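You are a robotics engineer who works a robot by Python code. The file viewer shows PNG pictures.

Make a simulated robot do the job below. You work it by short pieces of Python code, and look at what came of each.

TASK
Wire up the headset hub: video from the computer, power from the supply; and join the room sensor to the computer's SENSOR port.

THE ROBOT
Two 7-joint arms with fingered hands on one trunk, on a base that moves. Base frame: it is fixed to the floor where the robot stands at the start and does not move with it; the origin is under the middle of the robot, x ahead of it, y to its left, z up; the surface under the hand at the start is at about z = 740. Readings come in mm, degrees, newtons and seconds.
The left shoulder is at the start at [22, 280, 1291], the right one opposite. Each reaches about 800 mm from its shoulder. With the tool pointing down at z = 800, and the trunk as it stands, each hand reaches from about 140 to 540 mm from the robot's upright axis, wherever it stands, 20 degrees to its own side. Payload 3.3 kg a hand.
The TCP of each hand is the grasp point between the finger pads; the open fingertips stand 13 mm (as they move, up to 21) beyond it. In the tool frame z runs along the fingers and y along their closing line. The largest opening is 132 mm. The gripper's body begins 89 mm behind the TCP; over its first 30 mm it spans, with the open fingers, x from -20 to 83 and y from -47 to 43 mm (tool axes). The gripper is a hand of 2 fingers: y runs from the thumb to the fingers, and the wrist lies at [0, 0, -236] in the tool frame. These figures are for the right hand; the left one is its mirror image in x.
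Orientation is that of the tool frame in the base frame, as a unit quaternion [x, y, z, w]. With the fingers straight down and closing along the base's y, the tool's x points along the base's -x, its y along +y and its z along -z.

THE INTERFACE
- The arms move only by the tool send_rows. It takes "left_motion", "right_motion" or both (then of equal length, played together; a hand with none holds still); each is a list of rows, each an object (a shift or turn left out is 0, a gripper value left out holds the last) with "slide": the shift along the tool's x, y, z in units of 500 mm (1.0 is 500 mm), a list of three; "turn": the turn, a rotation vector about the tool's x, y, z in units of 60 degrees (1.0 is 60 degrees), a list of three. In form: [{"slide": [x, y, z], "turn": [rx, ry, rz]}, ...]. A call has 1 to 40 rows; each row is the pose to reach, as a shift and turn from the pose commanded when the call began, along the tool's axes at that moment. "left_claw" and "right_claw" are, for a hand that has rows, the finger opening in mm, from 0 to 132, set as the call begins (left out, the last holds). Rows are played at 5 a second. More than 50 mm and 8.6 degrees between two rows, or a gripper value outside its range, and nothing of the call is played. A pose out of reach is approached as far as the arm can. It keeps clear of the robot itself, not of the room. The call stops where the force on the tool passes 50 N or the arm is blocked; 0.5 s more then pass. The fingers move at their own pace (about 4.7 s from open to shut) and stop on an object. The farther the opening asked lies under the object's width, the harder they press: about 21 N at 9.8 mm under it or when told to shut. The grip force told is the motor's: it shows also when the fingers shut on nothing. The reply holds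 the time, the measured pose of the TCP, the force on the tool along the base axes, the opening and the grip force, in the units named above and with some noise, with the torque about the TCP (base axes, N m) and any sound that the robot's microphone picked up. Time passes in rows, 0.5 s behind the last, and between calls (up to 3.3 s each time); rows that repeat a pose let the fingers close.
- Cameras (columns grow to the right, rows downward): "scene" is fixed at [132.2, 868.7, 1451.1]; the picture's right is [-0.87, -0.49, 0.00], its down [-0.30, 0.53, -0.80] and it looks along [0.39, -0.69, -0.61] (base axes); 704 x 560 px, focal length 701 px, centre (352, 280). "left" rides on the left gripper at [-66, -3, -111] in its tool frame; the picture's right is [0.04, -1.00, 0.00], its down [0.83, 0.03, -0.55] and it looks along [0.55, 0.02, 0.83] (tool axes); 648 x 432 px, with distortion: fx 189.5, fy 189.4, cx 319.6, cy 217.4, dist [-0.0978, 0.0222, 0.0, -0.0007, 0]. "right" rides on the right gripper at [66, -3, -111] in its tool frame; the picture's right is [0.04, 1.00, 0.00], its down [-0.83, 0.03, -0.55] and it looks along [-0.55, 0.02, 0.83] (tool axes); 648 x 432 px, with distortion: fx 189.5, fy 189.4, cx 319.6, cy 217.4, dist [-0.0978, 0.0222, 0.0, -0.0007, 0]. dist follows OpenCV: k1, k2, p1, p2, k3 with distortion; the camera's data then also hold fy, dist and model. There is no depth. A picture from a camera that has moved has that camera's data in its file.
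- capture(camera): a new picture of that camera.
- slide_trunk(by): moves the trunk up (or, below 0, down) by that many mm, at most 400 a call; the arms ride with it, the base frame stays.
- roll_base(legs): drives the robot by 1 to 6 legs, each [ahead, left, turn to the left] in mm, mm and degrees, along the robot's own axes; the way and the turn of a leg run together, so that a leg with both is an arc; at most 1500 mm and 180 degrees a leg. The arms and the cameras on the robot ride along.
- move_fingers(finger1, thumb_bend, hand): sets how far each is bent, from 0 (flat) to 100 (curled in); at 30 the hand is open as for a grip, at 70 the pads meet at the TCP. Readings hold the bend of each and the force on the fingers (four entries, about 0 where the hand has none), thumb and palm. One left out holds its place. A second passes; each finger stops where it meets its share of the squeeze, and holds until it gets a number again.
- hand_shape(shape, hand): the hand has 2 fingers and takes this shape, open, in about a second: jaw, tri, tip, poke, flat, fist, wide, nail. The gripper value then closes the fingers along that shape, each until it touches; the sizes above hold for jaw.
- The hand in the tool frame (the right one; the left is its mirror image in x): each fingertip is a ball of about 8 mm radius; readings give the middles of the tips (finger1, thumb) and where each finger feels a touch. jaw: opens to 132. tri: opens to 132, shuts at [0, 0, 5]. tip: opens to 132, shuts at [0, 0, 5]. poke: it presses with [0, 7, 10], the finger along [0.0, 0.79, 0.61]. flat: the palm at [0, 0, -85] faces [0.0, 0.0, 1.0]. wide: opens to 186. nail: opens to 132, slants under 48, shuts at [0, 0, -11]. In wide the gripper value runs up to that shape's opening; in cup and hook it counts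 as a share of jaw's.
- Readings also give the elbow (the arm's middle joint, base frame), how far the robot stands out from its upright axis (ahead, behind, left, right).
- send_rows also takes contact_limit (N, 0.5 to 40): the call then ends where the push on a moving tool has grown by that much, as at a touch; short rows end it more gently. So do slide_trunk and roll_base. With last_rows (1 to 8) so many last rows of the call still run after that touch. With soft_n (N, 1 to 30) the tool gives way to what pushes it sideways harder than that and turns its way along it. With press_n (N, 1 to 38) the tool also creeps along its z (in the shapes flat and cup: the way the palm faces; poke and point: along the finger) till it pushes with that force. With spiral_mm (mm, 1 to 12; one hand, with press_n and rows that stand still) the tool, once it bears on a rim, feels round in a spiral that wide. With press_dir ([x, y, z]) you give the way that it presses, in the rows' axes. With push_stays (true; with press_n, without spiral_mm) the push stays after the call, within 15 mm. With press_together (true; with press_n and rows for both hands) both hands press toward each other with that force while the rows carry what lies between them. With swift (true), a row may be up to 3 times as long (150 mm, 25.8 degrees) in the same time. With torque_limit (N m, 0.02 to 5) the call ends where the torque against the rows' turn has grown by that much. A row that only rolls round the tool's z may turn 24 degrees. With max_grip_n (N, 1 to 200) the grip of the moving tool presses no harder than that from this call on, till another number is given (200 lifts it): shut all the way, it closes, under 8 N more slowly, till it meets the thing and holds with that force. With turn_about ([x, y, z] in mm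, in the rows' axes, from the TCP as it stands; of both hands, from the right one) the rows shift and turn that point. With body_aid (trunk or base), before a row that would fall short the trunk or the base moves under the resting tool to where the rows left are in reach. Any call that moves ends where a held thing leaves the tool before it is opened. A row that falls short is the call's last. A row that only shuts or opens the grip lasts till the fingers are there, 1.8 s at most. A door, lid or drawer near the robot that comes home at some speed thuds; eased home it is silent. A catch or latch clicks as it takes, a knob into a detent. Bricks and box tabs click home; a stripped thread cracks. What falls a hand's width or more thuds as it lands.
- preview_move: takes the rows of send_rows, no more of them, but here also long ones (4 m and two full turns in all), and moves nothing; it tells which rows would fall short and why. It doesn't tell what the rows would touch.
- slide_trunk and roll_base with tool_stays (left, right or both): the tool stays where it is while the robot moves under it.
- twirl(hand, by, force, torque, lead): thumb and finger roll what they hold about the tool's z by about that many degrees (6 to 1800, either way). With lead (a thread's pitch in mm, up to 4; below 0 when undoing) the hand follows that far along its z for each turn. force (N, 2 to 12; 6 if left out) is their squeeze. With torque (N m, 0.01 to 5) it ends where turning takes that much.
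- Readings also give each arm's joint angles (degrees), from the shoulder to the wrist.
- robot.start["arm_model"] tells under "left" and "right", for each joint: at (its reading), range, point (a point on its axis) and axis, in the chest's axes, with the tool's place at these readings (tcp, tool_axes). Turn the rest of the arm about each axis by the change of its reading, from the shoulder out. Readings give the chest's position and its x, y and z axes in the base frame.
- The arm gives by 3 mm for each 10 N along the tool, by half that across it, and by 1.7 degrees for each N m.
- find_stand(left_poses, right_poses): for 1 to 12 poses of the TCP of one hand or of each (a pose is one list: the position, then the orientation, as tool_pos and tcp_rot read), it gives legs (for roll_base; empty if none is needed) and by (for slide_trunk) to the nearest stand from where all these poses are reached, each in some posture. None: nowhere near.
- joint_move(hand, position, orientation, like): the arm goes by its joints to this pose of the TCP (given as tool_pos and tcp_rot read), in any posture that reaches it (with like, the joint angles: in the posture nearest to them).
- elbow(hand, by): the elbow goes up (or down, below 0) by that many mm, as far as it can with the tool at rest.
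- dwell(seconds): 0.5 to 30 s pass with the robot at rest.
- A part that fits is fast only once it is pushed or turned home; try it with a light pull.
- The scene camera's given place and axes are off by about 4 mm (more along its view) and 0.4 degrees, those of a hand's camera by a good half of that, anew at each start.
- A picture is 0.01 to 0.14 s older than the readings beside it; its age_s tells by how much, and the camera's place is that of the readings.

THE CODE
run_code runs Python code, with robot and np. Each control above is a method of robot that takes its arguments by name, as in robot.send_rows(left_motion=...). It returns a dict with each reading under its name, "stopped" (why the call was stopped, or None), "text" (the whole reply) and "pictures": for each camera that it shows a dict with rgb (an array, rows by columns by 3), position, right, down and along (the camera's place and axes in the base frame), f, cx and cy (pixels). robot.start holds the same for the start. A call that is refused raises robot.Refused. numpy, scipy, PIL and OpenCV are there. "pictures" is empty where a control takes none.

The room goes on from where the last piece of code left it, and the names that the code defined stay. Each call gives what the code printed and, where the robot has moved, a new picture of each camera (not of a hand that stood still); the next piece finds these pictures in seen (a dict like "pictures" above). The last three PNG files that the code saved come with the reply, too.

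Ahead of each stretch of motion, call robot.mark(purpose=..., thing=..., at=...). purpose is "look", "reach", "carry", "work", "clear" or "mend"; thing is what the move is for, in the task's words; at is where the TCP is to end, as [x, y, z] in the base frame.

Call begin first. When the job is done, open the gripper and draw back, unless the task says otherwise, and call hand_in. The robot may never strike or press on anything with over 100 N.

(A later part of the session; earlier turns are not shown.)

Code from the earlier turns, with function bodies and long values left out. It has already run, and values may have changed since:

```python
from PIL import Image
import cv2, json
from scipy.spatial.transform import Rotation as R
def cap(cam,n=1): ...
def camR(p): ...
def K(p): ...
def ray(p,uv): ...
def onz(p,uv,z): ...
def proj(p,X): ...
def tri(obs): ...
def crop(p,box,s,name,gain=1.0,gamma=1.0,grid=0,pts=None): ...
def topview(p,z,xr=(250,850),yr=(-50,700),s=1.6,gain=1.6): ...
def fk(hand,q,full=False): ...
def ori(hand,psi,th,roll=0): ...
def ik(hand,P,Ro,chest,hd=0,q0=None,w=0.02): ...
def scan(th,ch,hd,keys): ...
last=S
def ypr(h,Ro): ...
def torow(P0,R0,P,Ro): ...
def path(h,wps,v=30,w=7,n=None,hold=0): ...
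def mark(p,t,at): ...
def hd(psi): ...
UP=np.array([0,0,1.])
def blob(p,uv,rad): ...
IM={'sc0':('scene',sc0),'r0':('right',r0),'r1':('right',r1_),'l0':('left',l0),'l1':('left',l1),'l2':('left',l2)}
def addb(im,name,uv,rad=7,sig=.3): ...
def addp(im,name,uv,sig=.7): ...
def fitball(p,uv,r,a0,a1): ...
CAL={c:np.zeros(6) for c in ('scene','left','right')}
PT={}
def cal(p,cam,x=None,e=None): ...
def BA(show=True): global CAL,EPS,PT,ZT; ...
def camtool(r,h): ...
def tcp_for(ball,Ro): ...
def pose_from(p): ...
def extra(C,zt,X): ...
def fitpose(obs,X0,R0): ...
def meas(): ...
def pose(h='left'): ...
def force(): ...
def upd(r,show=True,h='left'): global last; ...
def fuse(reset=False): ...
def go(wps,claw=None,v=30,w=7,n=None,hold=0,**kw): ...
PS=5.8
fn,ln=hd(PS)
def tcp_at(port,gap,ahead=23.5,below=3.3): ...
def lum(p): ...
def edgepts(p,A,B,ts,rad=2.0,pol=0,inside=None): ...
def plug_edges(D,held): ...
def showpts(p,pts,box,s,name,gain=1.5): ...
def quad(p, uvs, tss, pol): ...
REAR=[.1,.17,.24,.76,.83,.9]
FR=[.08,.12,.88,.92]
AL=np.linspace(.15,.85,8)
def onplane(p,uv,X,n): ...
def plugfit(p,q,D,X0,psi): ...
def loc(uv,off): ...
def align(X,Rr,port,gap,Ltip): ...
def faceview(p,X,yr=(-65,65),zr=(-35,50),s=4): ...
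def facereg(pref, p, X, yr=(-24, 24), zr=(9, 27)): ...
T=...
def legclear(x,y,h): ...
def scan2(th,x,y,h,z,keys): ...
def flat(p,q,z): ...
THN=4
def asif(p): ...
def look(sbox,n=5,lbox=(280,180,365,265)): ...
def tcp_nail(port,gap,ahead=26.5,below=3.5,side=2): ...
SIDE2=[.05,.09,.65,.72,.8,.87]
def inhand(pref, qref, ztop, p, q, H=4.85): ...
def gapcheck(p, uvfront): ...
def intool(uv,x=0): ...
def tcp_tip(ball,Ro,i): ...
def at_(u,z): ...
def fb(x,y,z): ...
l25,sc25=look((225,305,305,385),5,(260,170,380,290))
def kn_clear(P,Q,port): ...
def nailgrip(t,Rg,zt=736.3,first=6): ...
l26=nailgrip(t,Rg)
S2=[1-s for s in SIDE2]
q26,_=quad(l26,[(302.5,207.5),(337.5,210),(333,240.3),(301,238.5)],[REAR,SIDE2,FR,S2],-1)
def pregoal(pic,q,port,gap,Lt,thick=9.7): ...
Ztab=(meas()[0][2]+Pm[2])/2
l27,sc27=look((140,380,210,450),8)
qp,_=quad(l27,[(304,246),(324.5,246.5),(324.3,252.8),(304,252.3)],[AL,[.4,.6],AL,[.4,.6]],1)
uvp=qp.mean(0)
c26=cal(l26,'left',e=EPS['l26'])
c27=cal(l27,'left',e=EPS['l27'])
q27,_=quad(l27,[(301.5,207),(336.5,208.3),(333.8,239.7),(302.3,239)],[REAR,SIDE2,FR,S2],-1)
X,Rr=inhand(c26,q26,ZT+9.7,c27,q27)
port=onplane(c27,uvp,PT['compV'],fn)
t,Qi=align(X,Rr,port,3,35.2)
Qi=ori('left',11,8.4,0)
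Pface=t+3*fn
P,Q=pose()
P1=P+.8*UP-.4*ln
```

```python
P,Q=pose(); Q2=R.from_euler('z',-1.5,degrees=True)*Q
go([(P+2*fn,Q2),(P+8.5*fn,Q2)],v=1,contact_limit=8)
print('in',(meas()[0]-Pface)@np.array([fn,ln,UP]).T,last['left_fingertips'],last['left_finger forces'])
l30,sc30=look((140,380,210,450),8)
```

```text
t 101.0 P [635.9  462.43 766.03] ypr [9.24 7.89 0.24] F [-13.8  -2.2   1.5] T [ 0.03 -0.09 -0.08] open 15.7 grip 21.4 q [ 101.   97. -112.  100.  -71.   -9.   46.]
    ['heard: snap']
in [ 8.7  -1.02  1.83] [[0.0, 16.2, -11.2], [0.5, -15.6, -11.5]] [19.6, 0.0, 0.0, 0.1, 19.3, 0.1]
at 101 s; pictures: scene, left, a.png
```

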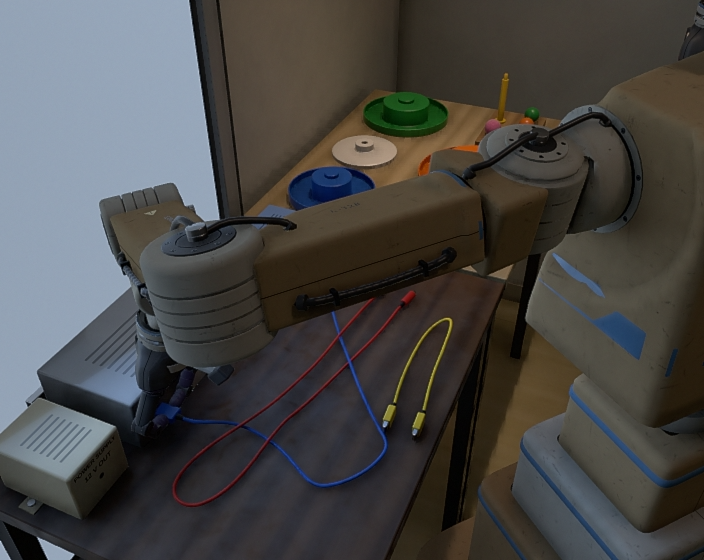

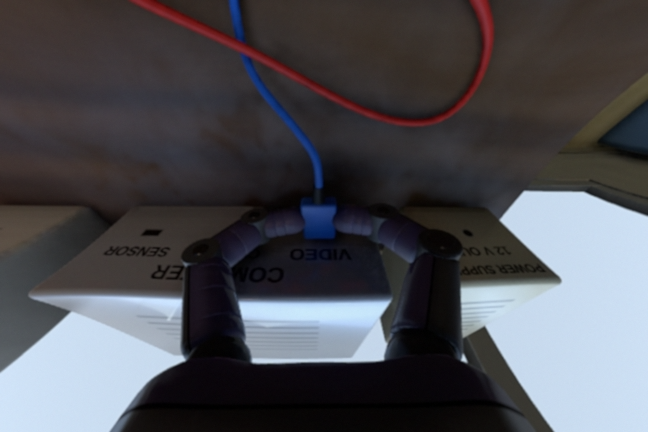

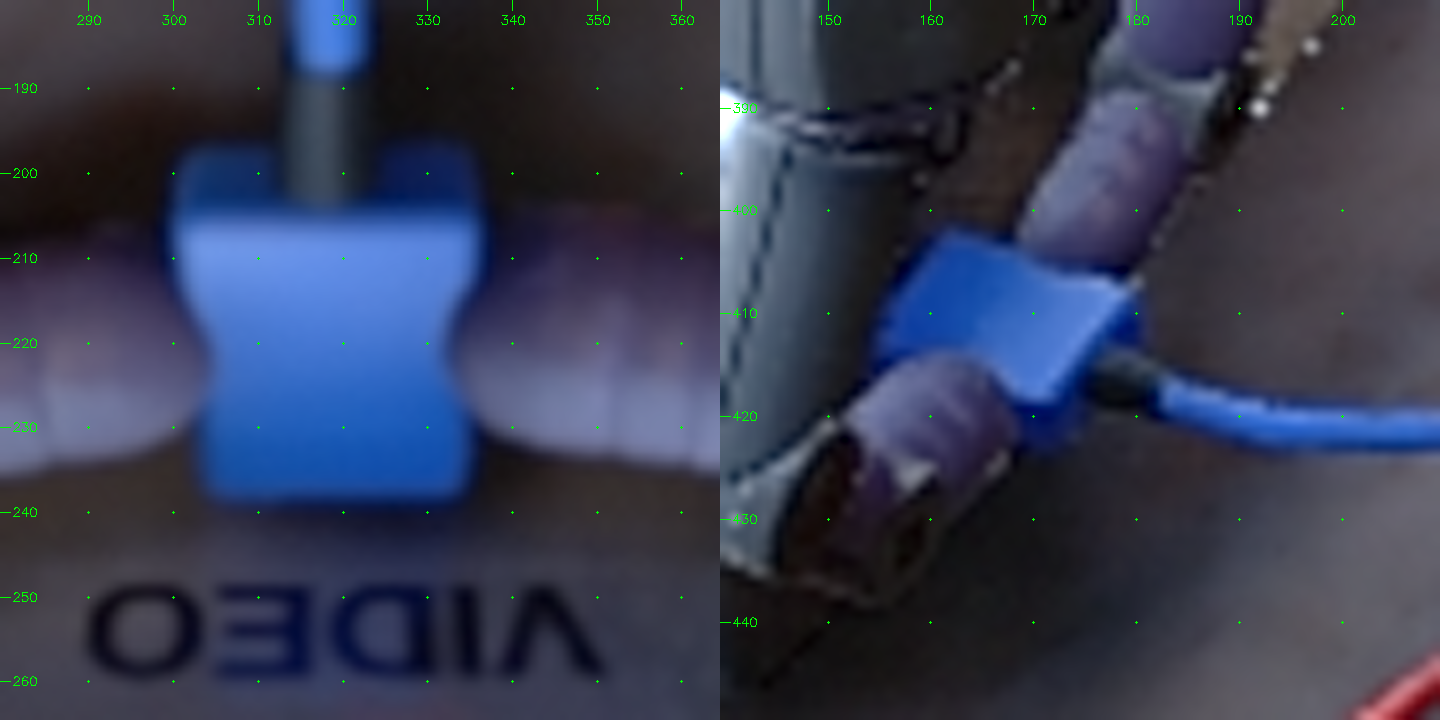

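```python
P,Q=pose()
mark('work','light pull on video plug',P-7*fn)
go([(P-7*fn,None)],v=1.5,hold=2)
print('in',(meas()[0]-Pface)@np.array([fn,ln,UP]).T)
l31=cap('left',6)
c=facereg(c27,cal(l31,'left'),PT['compV']); print('gap',(PT['compV']-onz(c,(319,240),PT['compV'][2]+4.85))@fn)
crop(l31,(280,180,365,265),8,'a.png',1.8,.75,10)
Image.fromarray(topview(cal(sc25,'scene'),748.5,(440,600),(10,200),6)).save('b.png')
```

```text
t 102.9 P [634.89 462.6  765.66] ypr [ 9.4   8.21 -0.01] F [2.45 0.98 1.78] T [-0.06  0.03  0.  ] open 15.8 grip 21.2 q [ 101.   98. -111.  101.  -71.  -10.   47.]
in [ 7.72 -0.75  1.46]
reg [ 0.04 -0.35  0.  ] 0.94
gap -1.2918544279972208
at 103 s; pictures: scene, a.png, b.png
```

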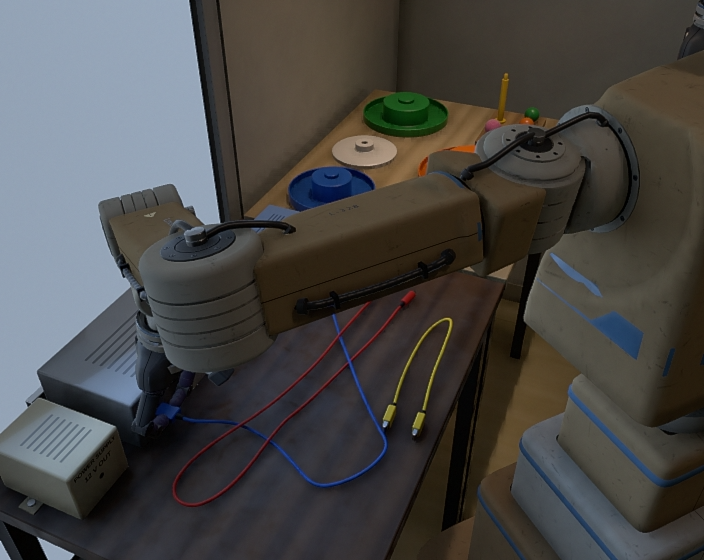

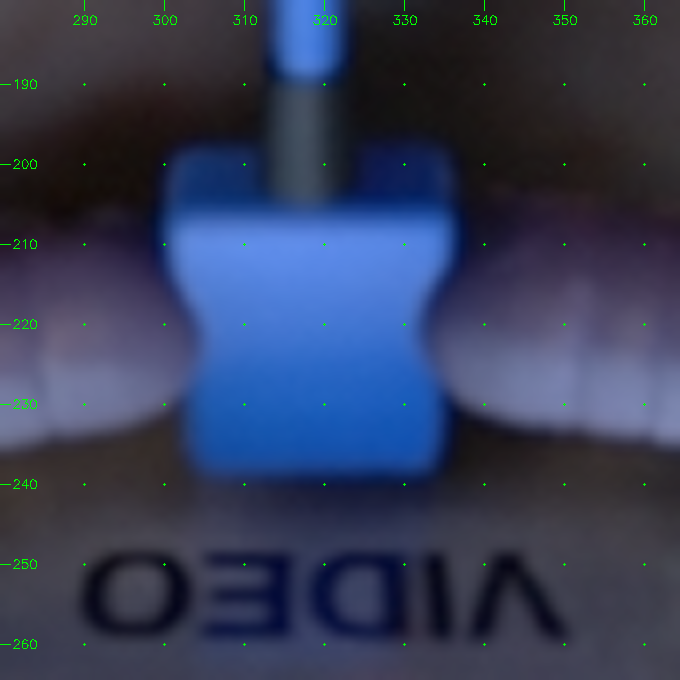

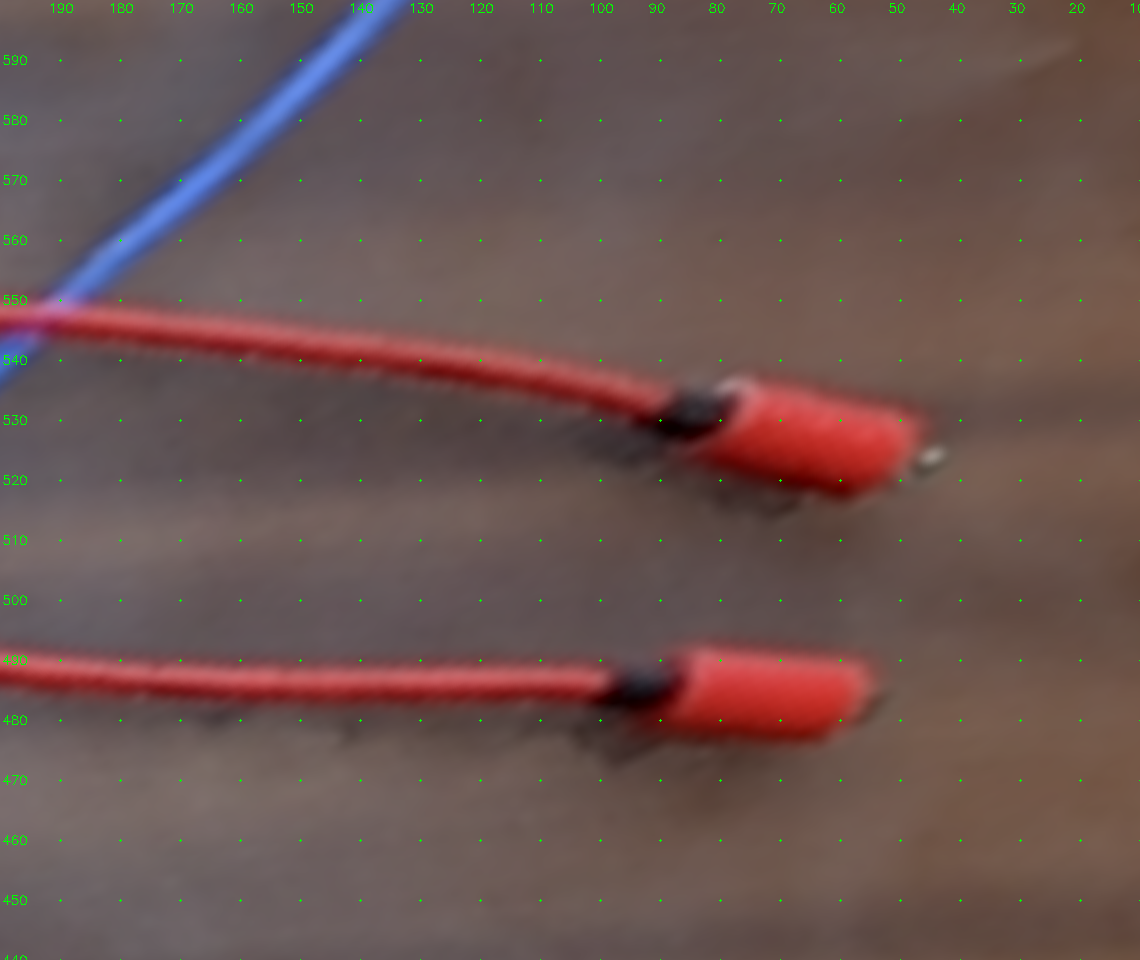

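```python
P,Q=pose()
mark('clear','video lead plug at computer',P+[-25,0,45])
go([(P+1.0*fn+.5*UP,None)],claw=66,n=2,hold=2)
Rg=ori('left',-96,THN); t=np.array([549,68,778.])
wps=[(P+[-5,0,28],None),([590,410,825],ori('left',-5,7)),([555,150,825],ori('left',-82,THN)),(t,Rg)]
print(robot.preview_move(left_motion=path('left',wps,v=32))['text'])
mark('reach','power lead plug',t)
go(wps,v=32)
print(last['left_fingertips'])
l32,sc32=look((355,250,435,330),5,(200,150,340,260))
```

```text
t 105.1 P [634.86 462.21 765.35] ypr [9.42 8.17 0.02] F [0.03 0.23 0.3 ] T [ 0.03  0.01 -0.01] open 65.8 grip 0.1 q [ 101.   98. -111.  101.  -71.  -10.   47.]
left hand would fall short: row 19, 20, 21 (row 19: joint 1, 2 at its end (1 is at the shoulder); short by 11.0 mm and 1.0 degrees; another posture of the arm reaches the last pose; with body_aid the robot looks for a place from which the rows are in reach)
left fingertips at the last pose, as now bent (base frame): [[507.0, 73.0, 776.0], [590.0, 64.0, 777.0]]
t 109.7 P [550.    95.25 798.36] ypr [-91.79   3.89  -0.01] F [ 0.4 -0.6  0.6] T [ 0.01  0.   -0.01] open 65.8 grip 0.0 q [-66. 147.  50. 110. -54.   7.  16.]
    ['left hand out of reach, approached as far as the arm can: row 19 (row 19: joint 1, 2 at its end (1 is at the shoulder); short by 11.0 mm and 1.0 degrees)']
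   off by [ 0.94 27.33 20.19]
[[0.4, 40.4, 1.0], [0.0, -41.9, 0.9]]
at 110 s; pictures: scene, left, a.png
```

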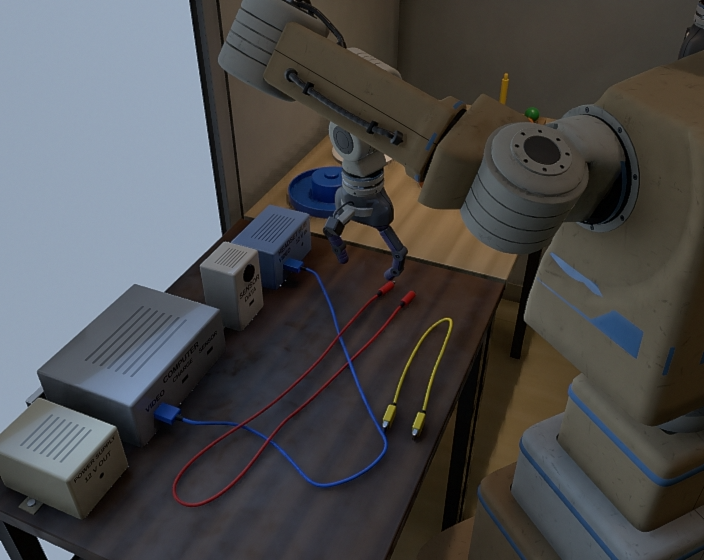

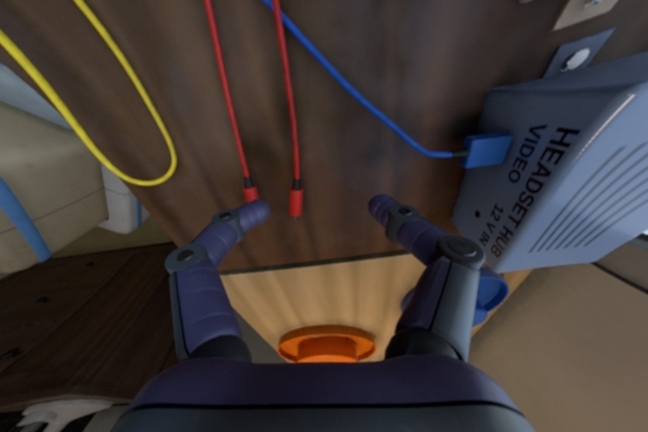

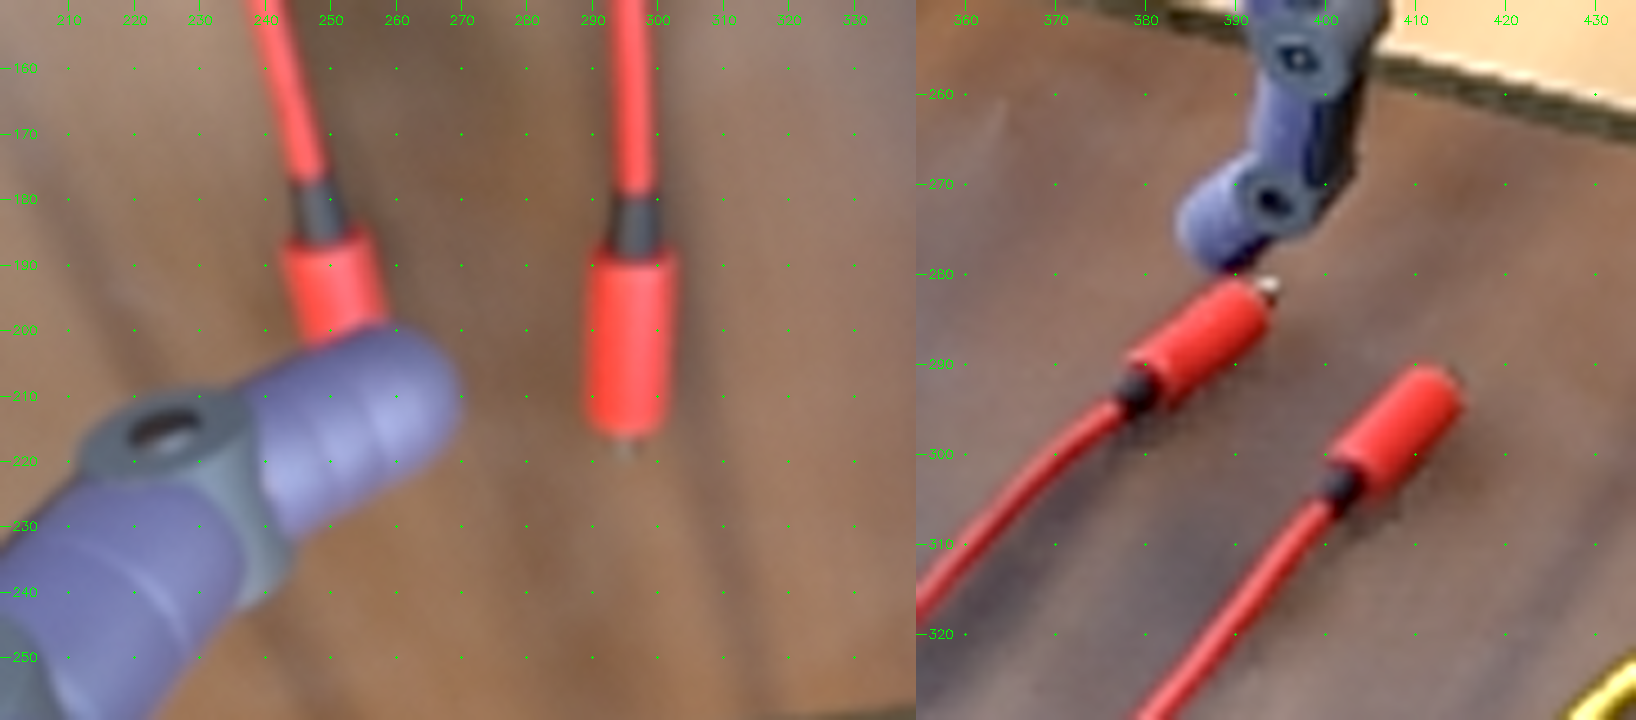

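```python
fuse(True)
T.update(r1=((552,68,737),-100),r1a=((549,68,755),-96),r1b=((578,64,755),-96),mid=((590,300,820),45),psu=((612,573,765),5.8))
qn=np.array(last['left_joint angles'],float)
for x,y,h,z in ((82,109,-35,1131),(82,109,-43,1131),(82,109,-35,1070)):
    ch=np.array([x+13*np.cos(np.radians(h)),y+13*np.sin(np.radians(h)),z]);print(x,y,h,z,legclear(x,y,h));q=qn.copy()
    for k in ('r1a','r1b','r1','mid','psu'):
        q,e=ik('left',T[k][0],ori('left',T[k][1],4),ch,h,q);print('  ',k,q.round(0),round(e))
IM['l32']=('left',l32); print(addb('l32','hubP',(478,214),8,.4)); BA(False); print(EPS['l32'],CAL['left'],ZT)
c=cal(l32,'left',e=EPS['l32'])
Image.fromarray(topview(c,ZT+6.3,(460,560),(20,130),8,1.1)).save('a.png')
crop(l32,(430,110,530,190),9,'b.png',1.3,.8,10)
```

```text
82 109 -35 1131 [ 47.  84. 260.]
   r1a [-66. 147.  37. 111. -38.   5.  10.] 49
   r1b [-66. 147.  36. 106. -37.   8.   7.] 53
   r1 [-66. 147.  34. 110. -34.   4.   5.] 60
   mid [-42. 125.  16. 119. -54.   5. 130.] 0
   psu [  9. 108. -60.  87. -37.  17.  37.] 0
82 109 -43 1131 [ 36.  78. 245.]
   r1a [-66. 147.  31. 112. -36.   2.  17.] 10
   r1b [-66. 147.  29. 106. -35.   7.  13.] 11
   r1 [-66. 147.  27. 112. -32.   2.  12.] 22
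   mid [-19. 117.  -8. 127. -55.   1. 129.] 0
   psu [  8. 115. -85.  91. -11.  21.  46.] 0
82 109 -35 1070 [ 47.  84. 260.]
   r1a [-66. 147.  50. 108. -53.  10.  11.] 20
   r1b [-66. 147.  48. 102. -52.  13.   7.] 25
   r1 [-66. 147.  46. 108. -48.   9.   7.] 28
   mid [-28. 127.  14. 121. -59.  15. 130.] 0
   psu [ 13. 116. -58.  91. -43.  22.  37.] 0
[476.98 213.8 ]
[ 0.09 -0.   -0.08  0.    0.02 -0.  ] [ 0.39  0.11  3.2  -0.08  0.15  0.06] 742.1351586730898
at 110 s; pictures: a.png, b.png
```

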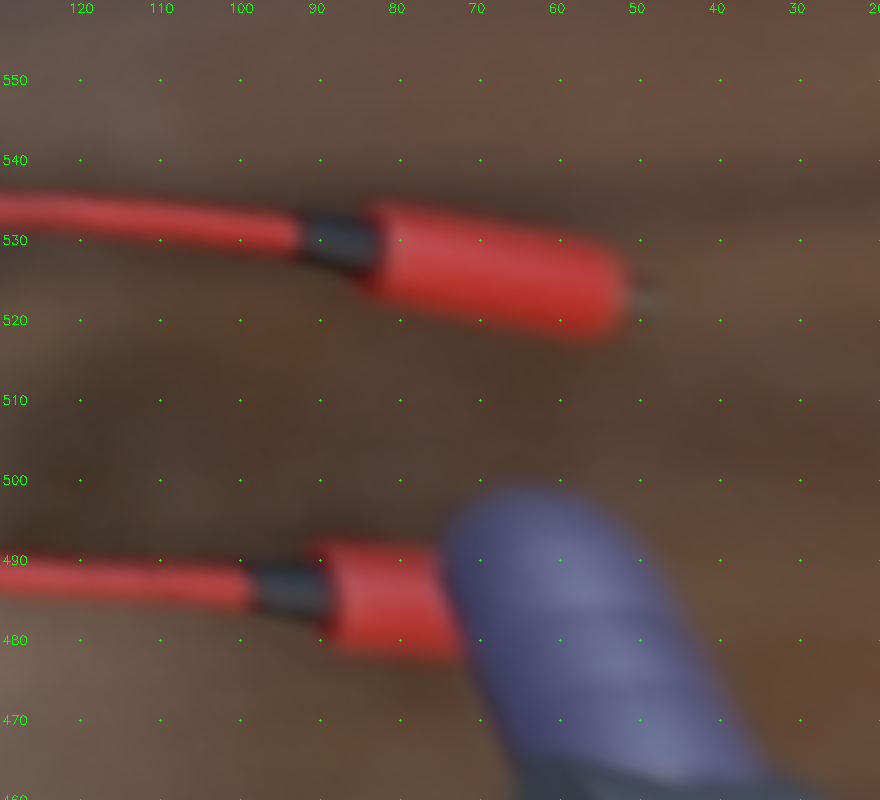

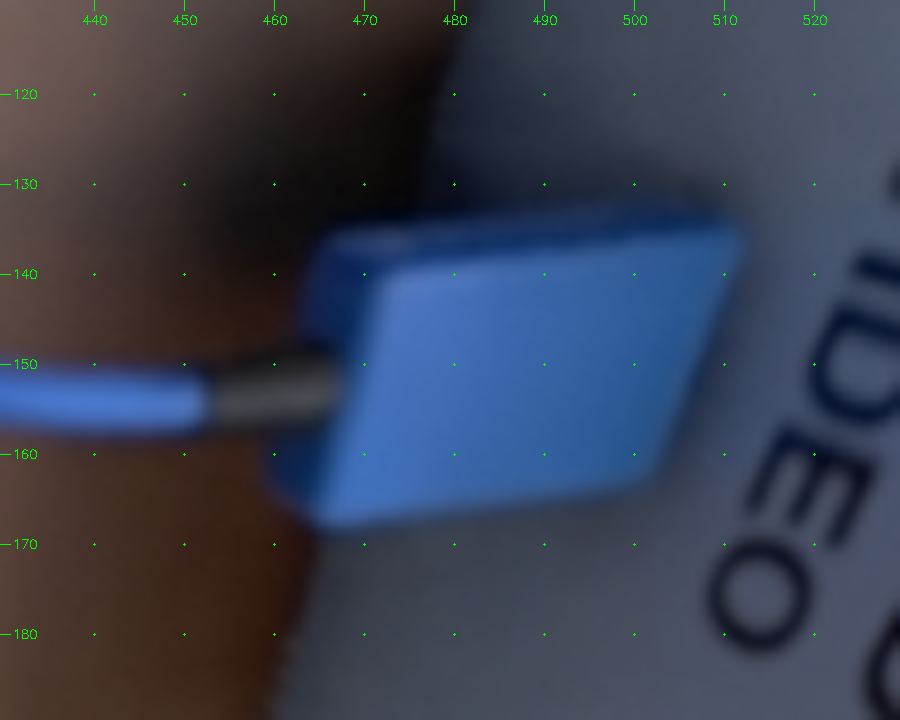

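```python
for x,y,h,z in ((82,109,-50,1131),(82,109,-46,1100),(78,112,-52,1131)):
    ch=np.array([x+13*np.cos(np.radians(h)),y+13*np.sin(np.radians(h)),z]);print(x,y,h,z,legclear(x,y,h));q=qn.copy()
    for k in ('r1a','r1b','r1','mid','psu'):
        q,e=ik('left',T[k][0],ori('left',T[k][1],4),ch,h,q);print('  ',k,q.round(0),round(e))
T.update(y1=((411,312,737),100),y2=((343,300,737),100),sens=((655,230,765),5.8),compS=((644,344,765),5.8))
import time;t0=time.time()
for x,y,h in ((75,0,-10),(60,0,-18),(70,50,-20),(80,90,-25),(110,130,-22),(140,220,-20),(60,-60,-15),(50,-120,-15),(82,109,-35)):
  for z in (1131,1200):
    ch=np.array([x+13*np.cos(np.radians(h)),y+13*np.sin(np.radians(h)),z]);o=[]
    for k in ('y1','y2','sens','compS'):
        P,ps=T[k];q0=np.array([90,40,-100,100,-65,0,np.clip(40+ps-h,-160,160)],float)
        q,e=ik('left',P,ori('left',ps,4),ch,h,q0);o.append(f'{k} e{e:.0f} j4 {q[3]:.0f} j5 {q[4]:.0f} j7 {q[6]:.0f}')
    print(x,y,h,z,legclear(x,y,h).min(),o)
```

```text
82 109 -50 1131 [ 21.  67. 225.]
   r1a [-65. 138.  29. 119. -40.  -3.  19.] 0
   r1b [-65. 137.  28. 112. -39.   1.  14.] 0
   r1 [-66. 142.  22. 116. -31.  -3.  15.] 0
   mid [  6. 117. -38. 132. -52.  -1. 127.] 0
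   psu [  13.  116. -107.   90.    6.   22.   51.] 0
82 109 -46 1100 [ 30.  74. 238.]
   r1a [-63. 141.  36. 117. -45.   3.  19.] 0
   r1b [-63. 140.  35. 110. -45.   7.  14.] 0
   r1 [-66. 142.  34. 114. -43.   2.  13.] 0
   mid [ -2. 120. -22. 131. -56.   6. 129.] 0
   psu [ 13. 121. -93.  93.  -8.  24.  46.] 0
78 112 -52 1131 [ 20.  67. 219.]
   r1a [-64. 136.  27. 120. -39.  -4.  19.] 0
   r1b [-63. 135.  25. 113. -38.   1.  14.] 0
   r1 [-66. 138.  23. 117. -34.  -4.  14.] 0
   mid [-66.  78.  56. 124. -84. -13. 119.] 55
   psu [-66.  46.  78.  70. -84. -17.  -6.] 25
75 0 -10 1131 29.0 ['y1 e1 j4 122 j5 -77 j7 172', 'y2 e28 j4 133 j5 -84 j7 172', 'sens e0 j4 44 j5 -66 j7 46', 'compS e0 j4 48 j5 -67 j7 34']
75 0 -10 1200 29.0 ['y1 e0 j4 111 j5 -68 j7 163', 'y2 e2 j4 124 j5 -84 j7 172', 'sens e0 j4 29 j5 -57 j7 45', 'compS e0 j4 32 j5 -61 j7 27']
60 0 -18 1131 37.0 ['y1 e1 j4 127 j5 -79 j7 172', 'y2 e26 j4 139 j5 -58 j7 172', 'sens e0 j4 58 j5 -66 j7 50', 'compS e0 j4 60 j5 -67 j7 36']
60 0 -18 1200 37.0 ['y1 e0 j4 115 j5 -67 j7 162', 'y2 e1 j4 128 j5 -78 j7 172', 'sens e0 j4 44 j5 -64 j7 42', 'compS e0 j4 47 j5 -63 j7 29']
70 50 -20 1131 42.0 ['y1 e29 j4 127 j5 -84 j7 172', 'y2 e53 j4 141 j5 -50 j7 172', 'sens e0 j4 66 j5 -66 j7 60', 'compS e0 j4 72 j5 -67 j7 48']
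70 50 -20 1200 42.0 ['y1 e3 j4 118 j5 -84 j7 172', 'y2 e26 j4 128 j5 -84 j7 172', 'sens e0 j4 53 j5 -64 j7 52', 'compS e0 j4 62 j5 -63 j7 41']
80 90 -25 1131 46.0 ['y1 e53 j4 130 j5 -84 j7 172', 'y2 e70 j4 144 j5 -41 j7 172', 'sens e0 j4 77 j5 -66 j7 70', 'compS e0 j4 85 j5 -68 j7 58']
80 90 -25 1200 46.0 ['y1 e24 j4 121 j5 -84 j7 172', 'y2 e43 j4 130 j5 -84 j7 172', 'sens e0 j4 66 j5 -63 j7 63', 'compS e0 j4 76 j5 -63 j7 52']
110 130 -22 1131 33.0 ['y1 e80 j4 128 j5 -84 j7 172', 'y2 e93 j4 144 j5 -28 j7 172', 'sens e0 j4 78 j5 -65 j7 78', 'compS e0 j4 91 j5 -67 j7 69']
110 130 -22 1200 33.0 ['y1 e47 j4 118 j5 -84 j7 172', 'y2 e64 j4 128 j5 -84 j7 172', 'sens e0 j4 67 j5 -64 j7 70', 'compS e0 j4 82 j5 -63 j7 62']
140 220 -20 1131 34.0 ['y1 e119 j4 116 j5 -84 j7 172', 'y2 e137 j4 132 j5 -84 j7 172', 'sens e0 j4 68 j5 -65 j7 86', 'compS e0 j4 92 j5 -65 j7 84']
140 220 -20 1200 34.0 ['y1 e78 j4 106 j5 -84 j7 172', 'y2 e92 j4 116 j5 -84 j7 172', 'sens e0 j4 55 j5 -65 j7 76', 'compS e0 j4 82 j5 -63 j7 77']
60 -60 -15 1131 24.0 ['y1 e0 j4 121 j5 -74 j7 157', 'y2 e0 j4 136 j5 -75 j7 167', 'sens e0 j4 50 j5 -67 j7 40', 'compS e0 j4 43 j5 -67 j7 23']
60 -60 -15 1200 24.0 ['y1 e0 j4 110 j5 -65 j7 148', 'y2 e0 j4 124 j5 -63 j7 155', 'sens e0 j4 34 j5 -62 j7 33', 'compS e0 j4 29 j5 -57 j7 23']
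50 -120 -15 1131 19.0 ['y1 e0 j4 111 j5 -73 j7 140', 'y2 e0 j4 128 j5 -56 j7 149', 'sens e0 j4 36 j5 -66 j7 28', 'compS e0 j4 25 j5 -52 j7 25']
50 -120 -15 1200 19.0 ['y1 e0 j4 101 j5 -61 j7 133', 'y2 e0 j4 117 j5 -56 j7 139', 'sens e0 j4 26 j5 -51 j7 36', 'compS e4 j4 14 j5 -34 j7 39']
82 109 -35 1131 47.0 ['y1 e46 j4 144 j5 15 j7 172', 'y2 e71 j4 144 j5 -30 j7 172', 'sens e0 j4 92 j5 -68 j7 78', 'compS e0 j4 98 j5 -72 j7 63']
82 109 -35 1200 47.0 ['y1 e30 j4 128 j5 -84 j7 172', 'y2 e42 j4 136 j5 -84 j7 172', 'sens e0 j4 83 j5 -63 j7 71', 'compS e0 j4 90 j5 -63 j7 57']
at 110 s; pictures: none, as the robot has not moved
```

```python
_go=go
def go(wps,claw=None,v=30,w=7,n=None,hold=0,**kw):
    tx=robot.preview_move(left_motion=path('left',wps,v,w,n,hold))['text']
    if not tx.startswith('every row'): raise RuntimeError(tx)
    return _go(wps,claw,v,w,n,hold,**kw)
mark('reach','power lead plug',[549,70,755])
upd(robot.roll_base(legs=[[-3,0,-14]],tool_stays='left')); fuse(True)
print(last['robot x, y, heading'],last['left_elbow'])
f,l=hd(-100); Rg=ori('left',-98,THN)
g=np.array([527,72,753.])
t=tcp_tip(g-18*l,Rg,0)
go([(t+[0,0,20],Rg),(t,Rg)],v=12)
mark('work','power lead plug: part it from its twin',t+27*l)
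go([(t+27*l,None)],v=6)
print(last['left_finger forces'])
l33,sc33=look((335,245,425,335),5,(200,150,340,260))
```

```text
t 112.5 P [550.43  96.16 797.78] ypr [-91.97   4.1    0.08] F [-0.2 -0.5 -0.1] T [0.   0.02 0.01] open 65.8 grip 0.1 q [-59. 125.  43. 127. -59.  -2.  22.]
[82.5, 112.3, -49.0] [595.9, 289.7, 1197.3]
t 114.7 P [550.58  70.8  753.63] ypr [-98.15   4.07   0.1 ] F [0.2 0.2 0.2] T [ 0.02  0.02 -0.01] open 65.8 grip 0.1 q [-65. 135.  36. 119. -46.  -4.  16.]
t 116.6 P [575.41  64.62 753.38] ypr [-98.14   4.06   0.06] F [-0.8  0.8 -0.3] T [0.03 0.03 0.  ] open 65.8 grip 0.1 q [-64. 135.  36. 113. -46.  -0.  11.]
[0.6, 0.0, 0.1, 0.1, 0.0, 0.0]
at 117 s; pictures: scene, right, left, a.png
```

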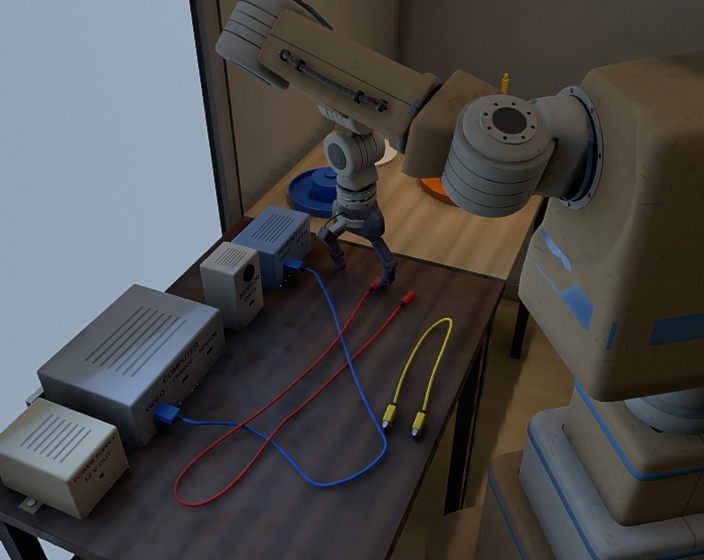

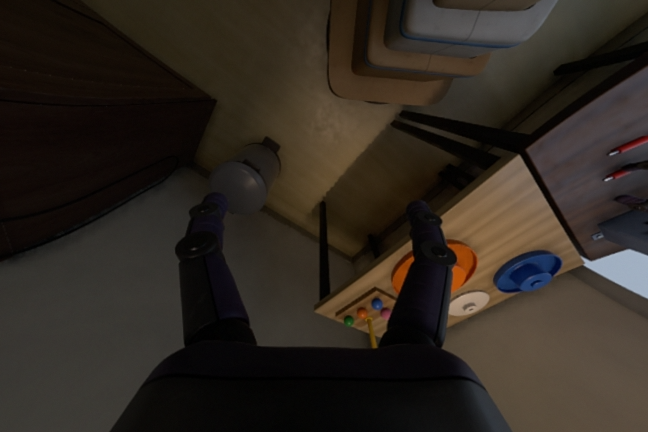

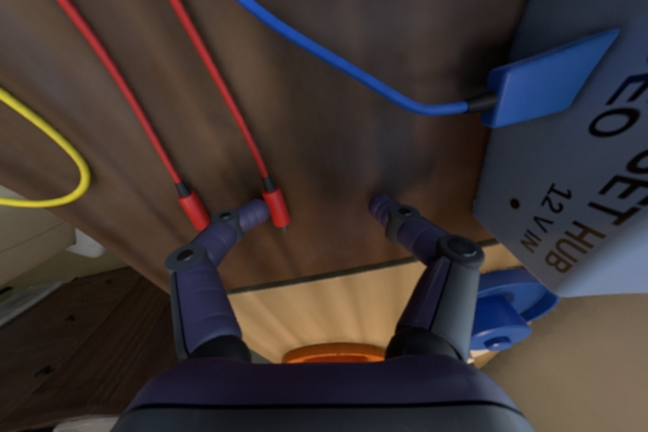

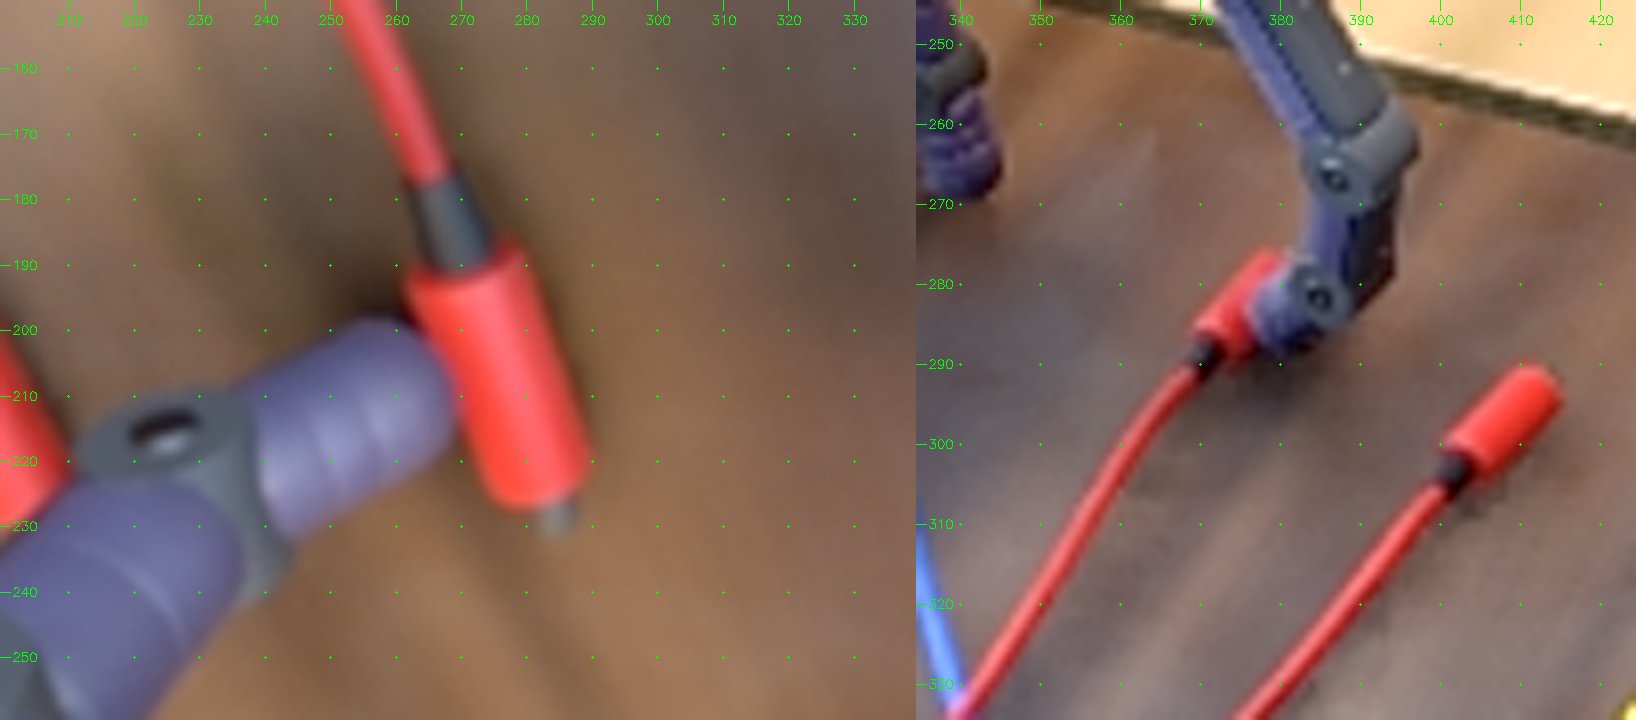

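```python
def redaxis(c,X0,psi0,z=None,R_=6.2):
    z=ZT+R_ if z is None else z
    X0=np.array([X0[0],X0[1],z],float)
    for it in range(3):
        f,l=hd(psi0); ss=np.arange(-25,25.01,.25); ws=np.arange(-11,11.01,.125)
        G=X0+ss[:,None,None]*f+ws[None,:,None]*l; uv=proj(c,G.reshape(-1,3)).reshape(len(ss),len(ws),2).astype(np.float32)
        im=cv2.remap(c['rgbf'],uv[...,0].copy(),uv[...,1].copy(),cv2.INTER_CUBIC); red=im[...,0]-(im[...,1]+im[...,2])/2
        m=red>(np.percentile(red,95)+np.percentile(red,30))/2.3; wd=m.sum(1)*.125; ok=wd>.88*np.percentile(wd,90)
        cen=(m*ws).sum(1)/np.maximum(m.sum(1),1); a,b=np.polyfit(ss[ok],cen[ok],1)
        X0=X0+ss[ok].mean()*f+(b+a*ss[ok].mean())*l; psi0+=np.degrees(np.arctan(a))
    print('red centre',X0,'psi',round(psi0,1),'w',np.percentile(wd,90),'len',ok.sum()*.25); return X0,psi0
Xc,psi=redaxis(asif(l33),[549,67],-88)
f,l=hd(psi); Rg=ori('left',psi,THN)
t=Xc-3*f; t[2]=751
mark('reach','power lead plug',[t[0],t[1],737])
go([(t+[0,0,2],Rg),(t,Rg)],claw=24,n=7,hold=2)
print(last['left_fingertips'])
l34,sc34=look((335,245,425,335),5,(250,160,390,270))
Xc,psi=redaxis(asif(l34),Xc,psi)
```

```text
red centre [546.52  65.04 748.34] psi -91.8 w 12.75 len 27.5
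t 118.9 P [547.14  68.47 751.21] ypr [-92.03   3.96   0.02] F [-0.45  0.19  0.08] T [-0.03  0.01 -0.01] open 20.9 grip 0.1 q [-65. 136.  37. 119. -46.  -5.  23.]
[[0.3, 16.5, -11.5], [0.1, -18.8, -12.1]]
red centre [544.56  64.85 748.34] psi -89.6 w 12.125 len 27.75
at 119 s; pictures: scene, left, a.png
```

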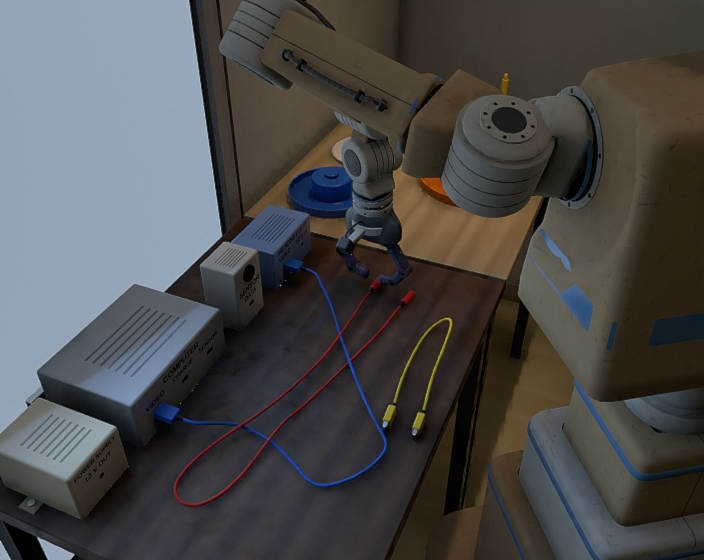

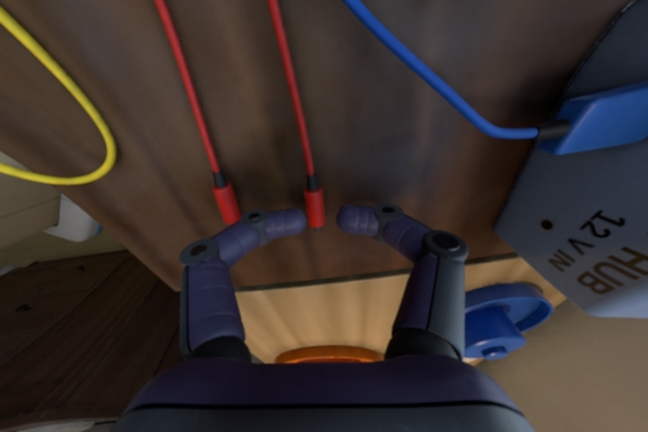

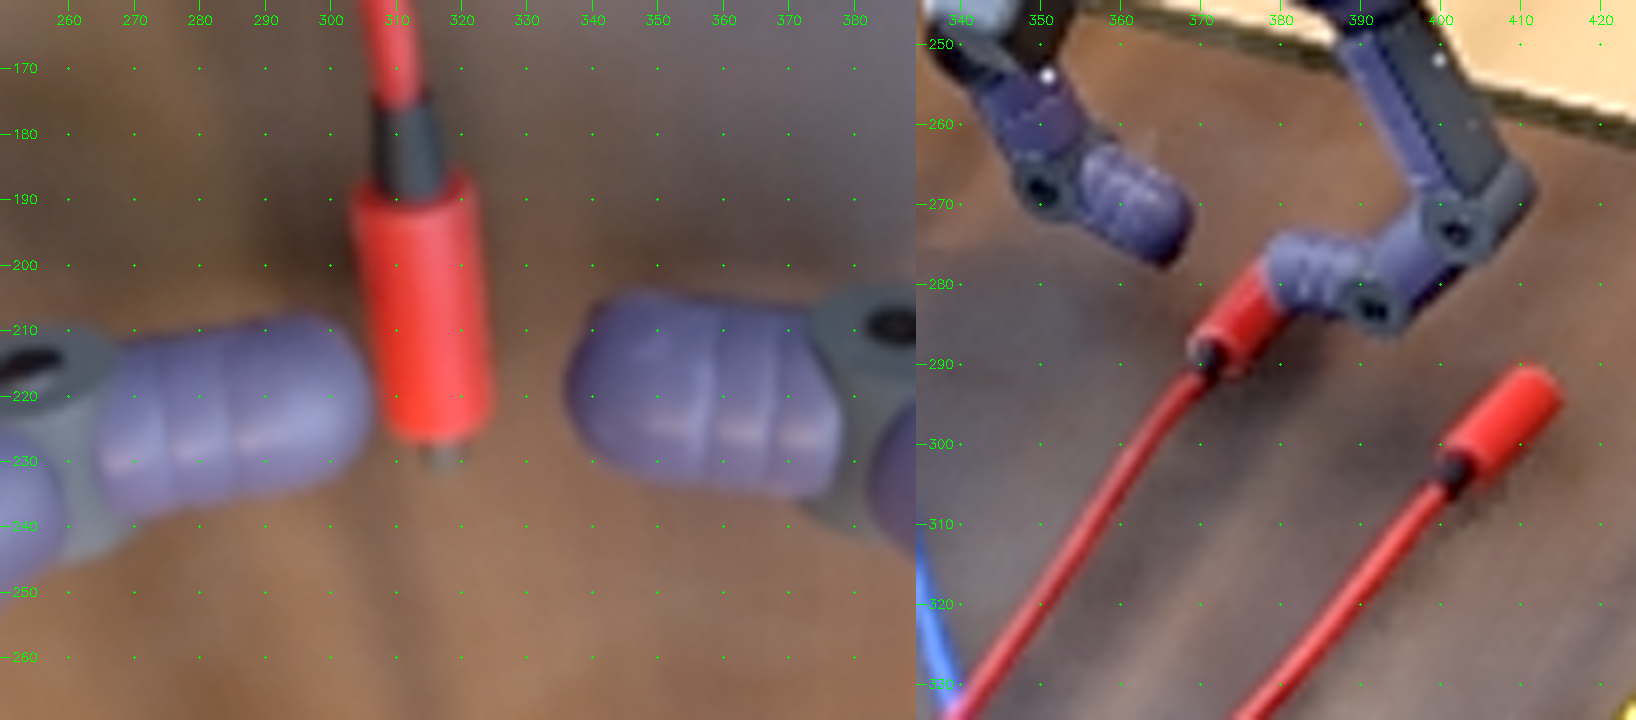

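```python
f,l=hd(psi); Rg=ori('left',-90,THN)
t=Xc-2.5*f-1.1*l
def nailgrip(t,Rg,zt=737.2,first=6,via=747):
    t=np.array(t);t[2]=zt; a=t.copy();a[2]=via
    go([(a,Rg),(t,Rg)] if pose()[0][2]>via+1 else [(t,Rg)],v=4,w=3)
    P,Q=pose()
    go([(P,None)],n=2,hold=7,claw=0,press_n=4,max_grip_n=first)
    print(last['left_fingertips'],last.get('left_touch'),last['left_finger forces'])
nailgrip(t,Rg)
l35,sc35=look((345,255,405,315),6)
```

```text
t 120.6 P [541.57  67.22 737.41] ypr [-89.8    3.96  -0.08] F [-0.2 -0.4  1.7] T [ 0.   -0.03 -0.03] open 22.5 grip 0.1 q [-66. 139.  32. 119. -41.  -6.  26.]
t 123.9 P [543.49  67.09 735.46] ypr [-89.83   4.    -0.07] F [ 0.02 -0.18  4.02] T [-0.01  0.02  0.  ] open 8.9 grip 6.1 q [-66. 139.  32. 118. -41.  -6.  26.]
[[-0.2, 11.7, -11.8], [0.3, -13.2, -11.9]] [[-0.5, 6.6, -10.1], [-0.7, -7.3, -9.5]] [5.9, 0.0, 0.0, 0.0, 5.9, 0.0]
at 124 s; pictures: scene, left, a.png
```

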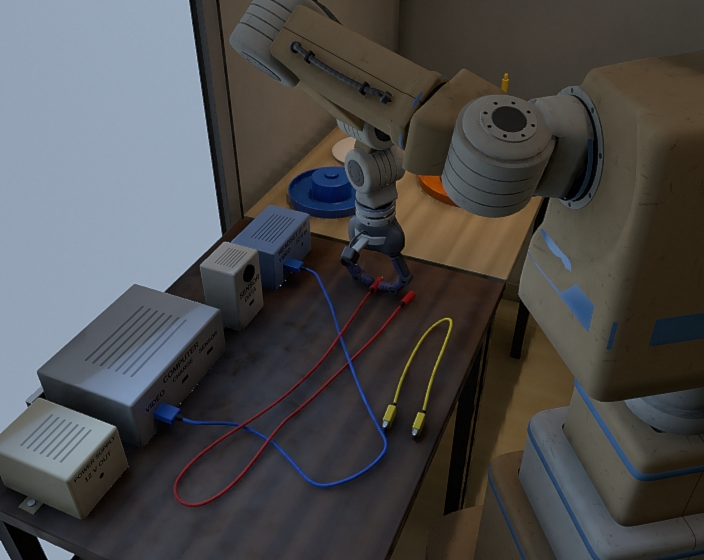

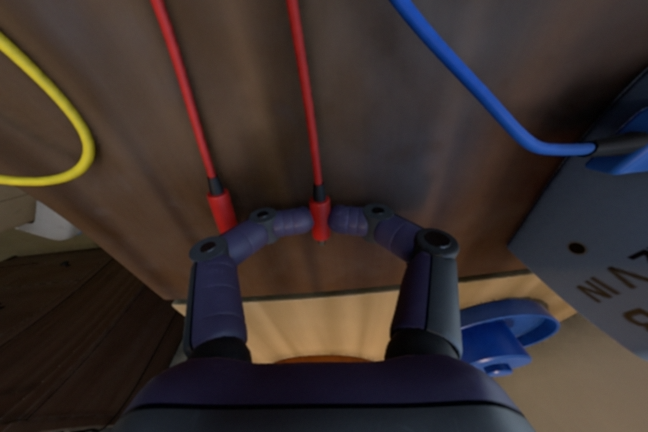

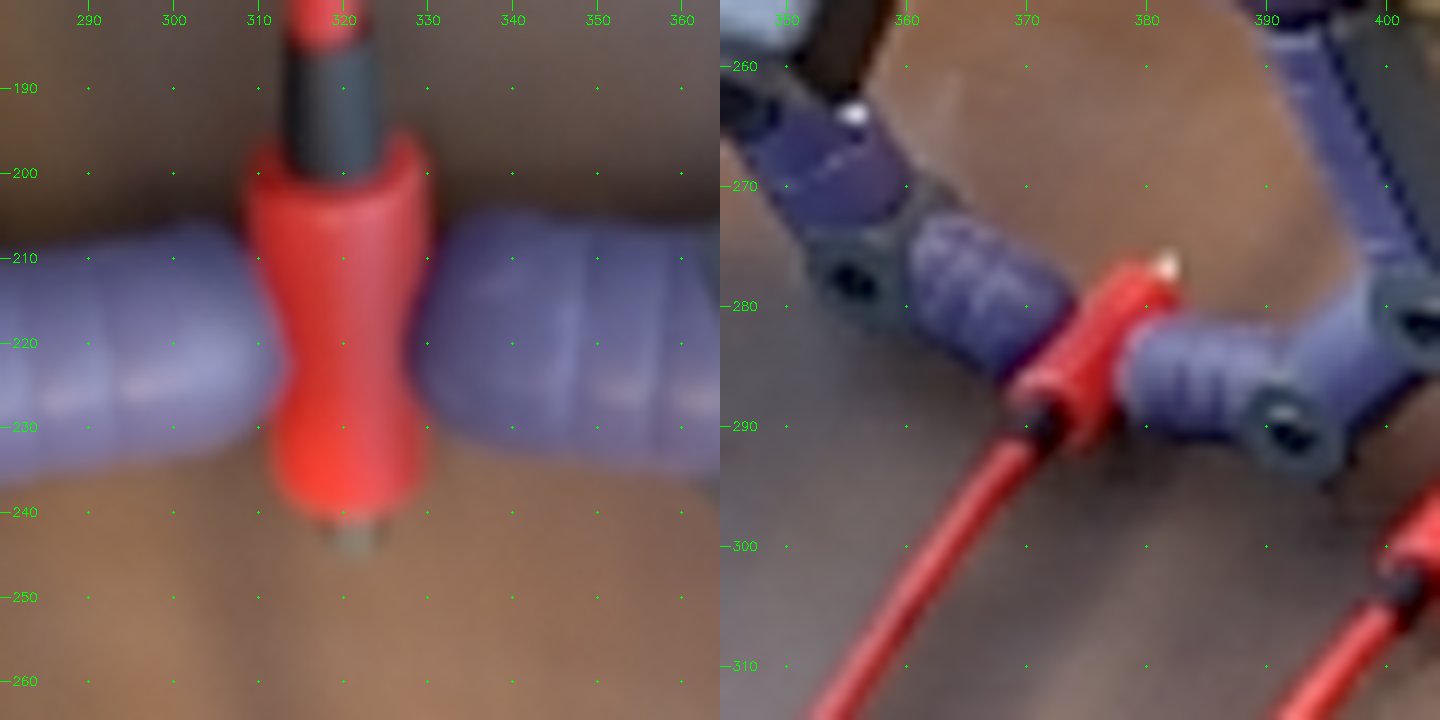

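```python
P,Q=pose()
go([(P,None)],n=2,hold=3,claw=0,press_n=4,max_grip_n=200); Ztab=(meas()[0][2]+735.5)/2
l36=cap('left',6)
P,Q=pose(); Rp=ori('left',PS,THN)
t=tcp_nail(PT['psu'],11,26,1,1); t[2]=Ztab+32.45-6.2+.5
wps=[(P+[3,8,30],None),([580,170,805],ori('left',-35,THN)),([592,320,812],ori('left',28,THN)),([590,470,808],ori('left',28,THN)),([588,562,785],ori('left',10,THN)),(t,Rp)]
mark('carry','power lead plug to supply 12 V OUT',t)
print(len(path('left',wps,v=20,w=6.5)))
go(wps,v=20,w=6.5)
print(last['left_fingertips'],last.get('left_touch'),last['left_finger forces'])
l37,sc37=look((85,440,160,515),8)
```

```text
t 125.1 P [543.63  66.99 734.95] ypr [-89.82   3.96  -0.01] F [1.19 0.28 2.93] T [ 0.03 -0.01 -0.05] open 7.9 grip 21.0 q [-66. 139.  32. 118. -41.  -6.  26.]
40
t 133.6 P [600.88 569.38 761.75] ypr [ 6.11  3.94 -0.01] F [-0.7 -0.3  0.2] T [-0.02  0.01  0.  ] open 6.9 grip 20.9 q [  34.  120. -108.   94.  -13.   19.   41.]
[[-0.1, 9.9, -12.5], [0.1, -12.0, -13.1]] [[-0.4, 4.7, -11.4], [0.0, -6.8, -12.4]] [16.7, 0.1, 0.0, 0.0, 16.6, 0.0]
at 134 s; pictures: scene, left, a.png
```

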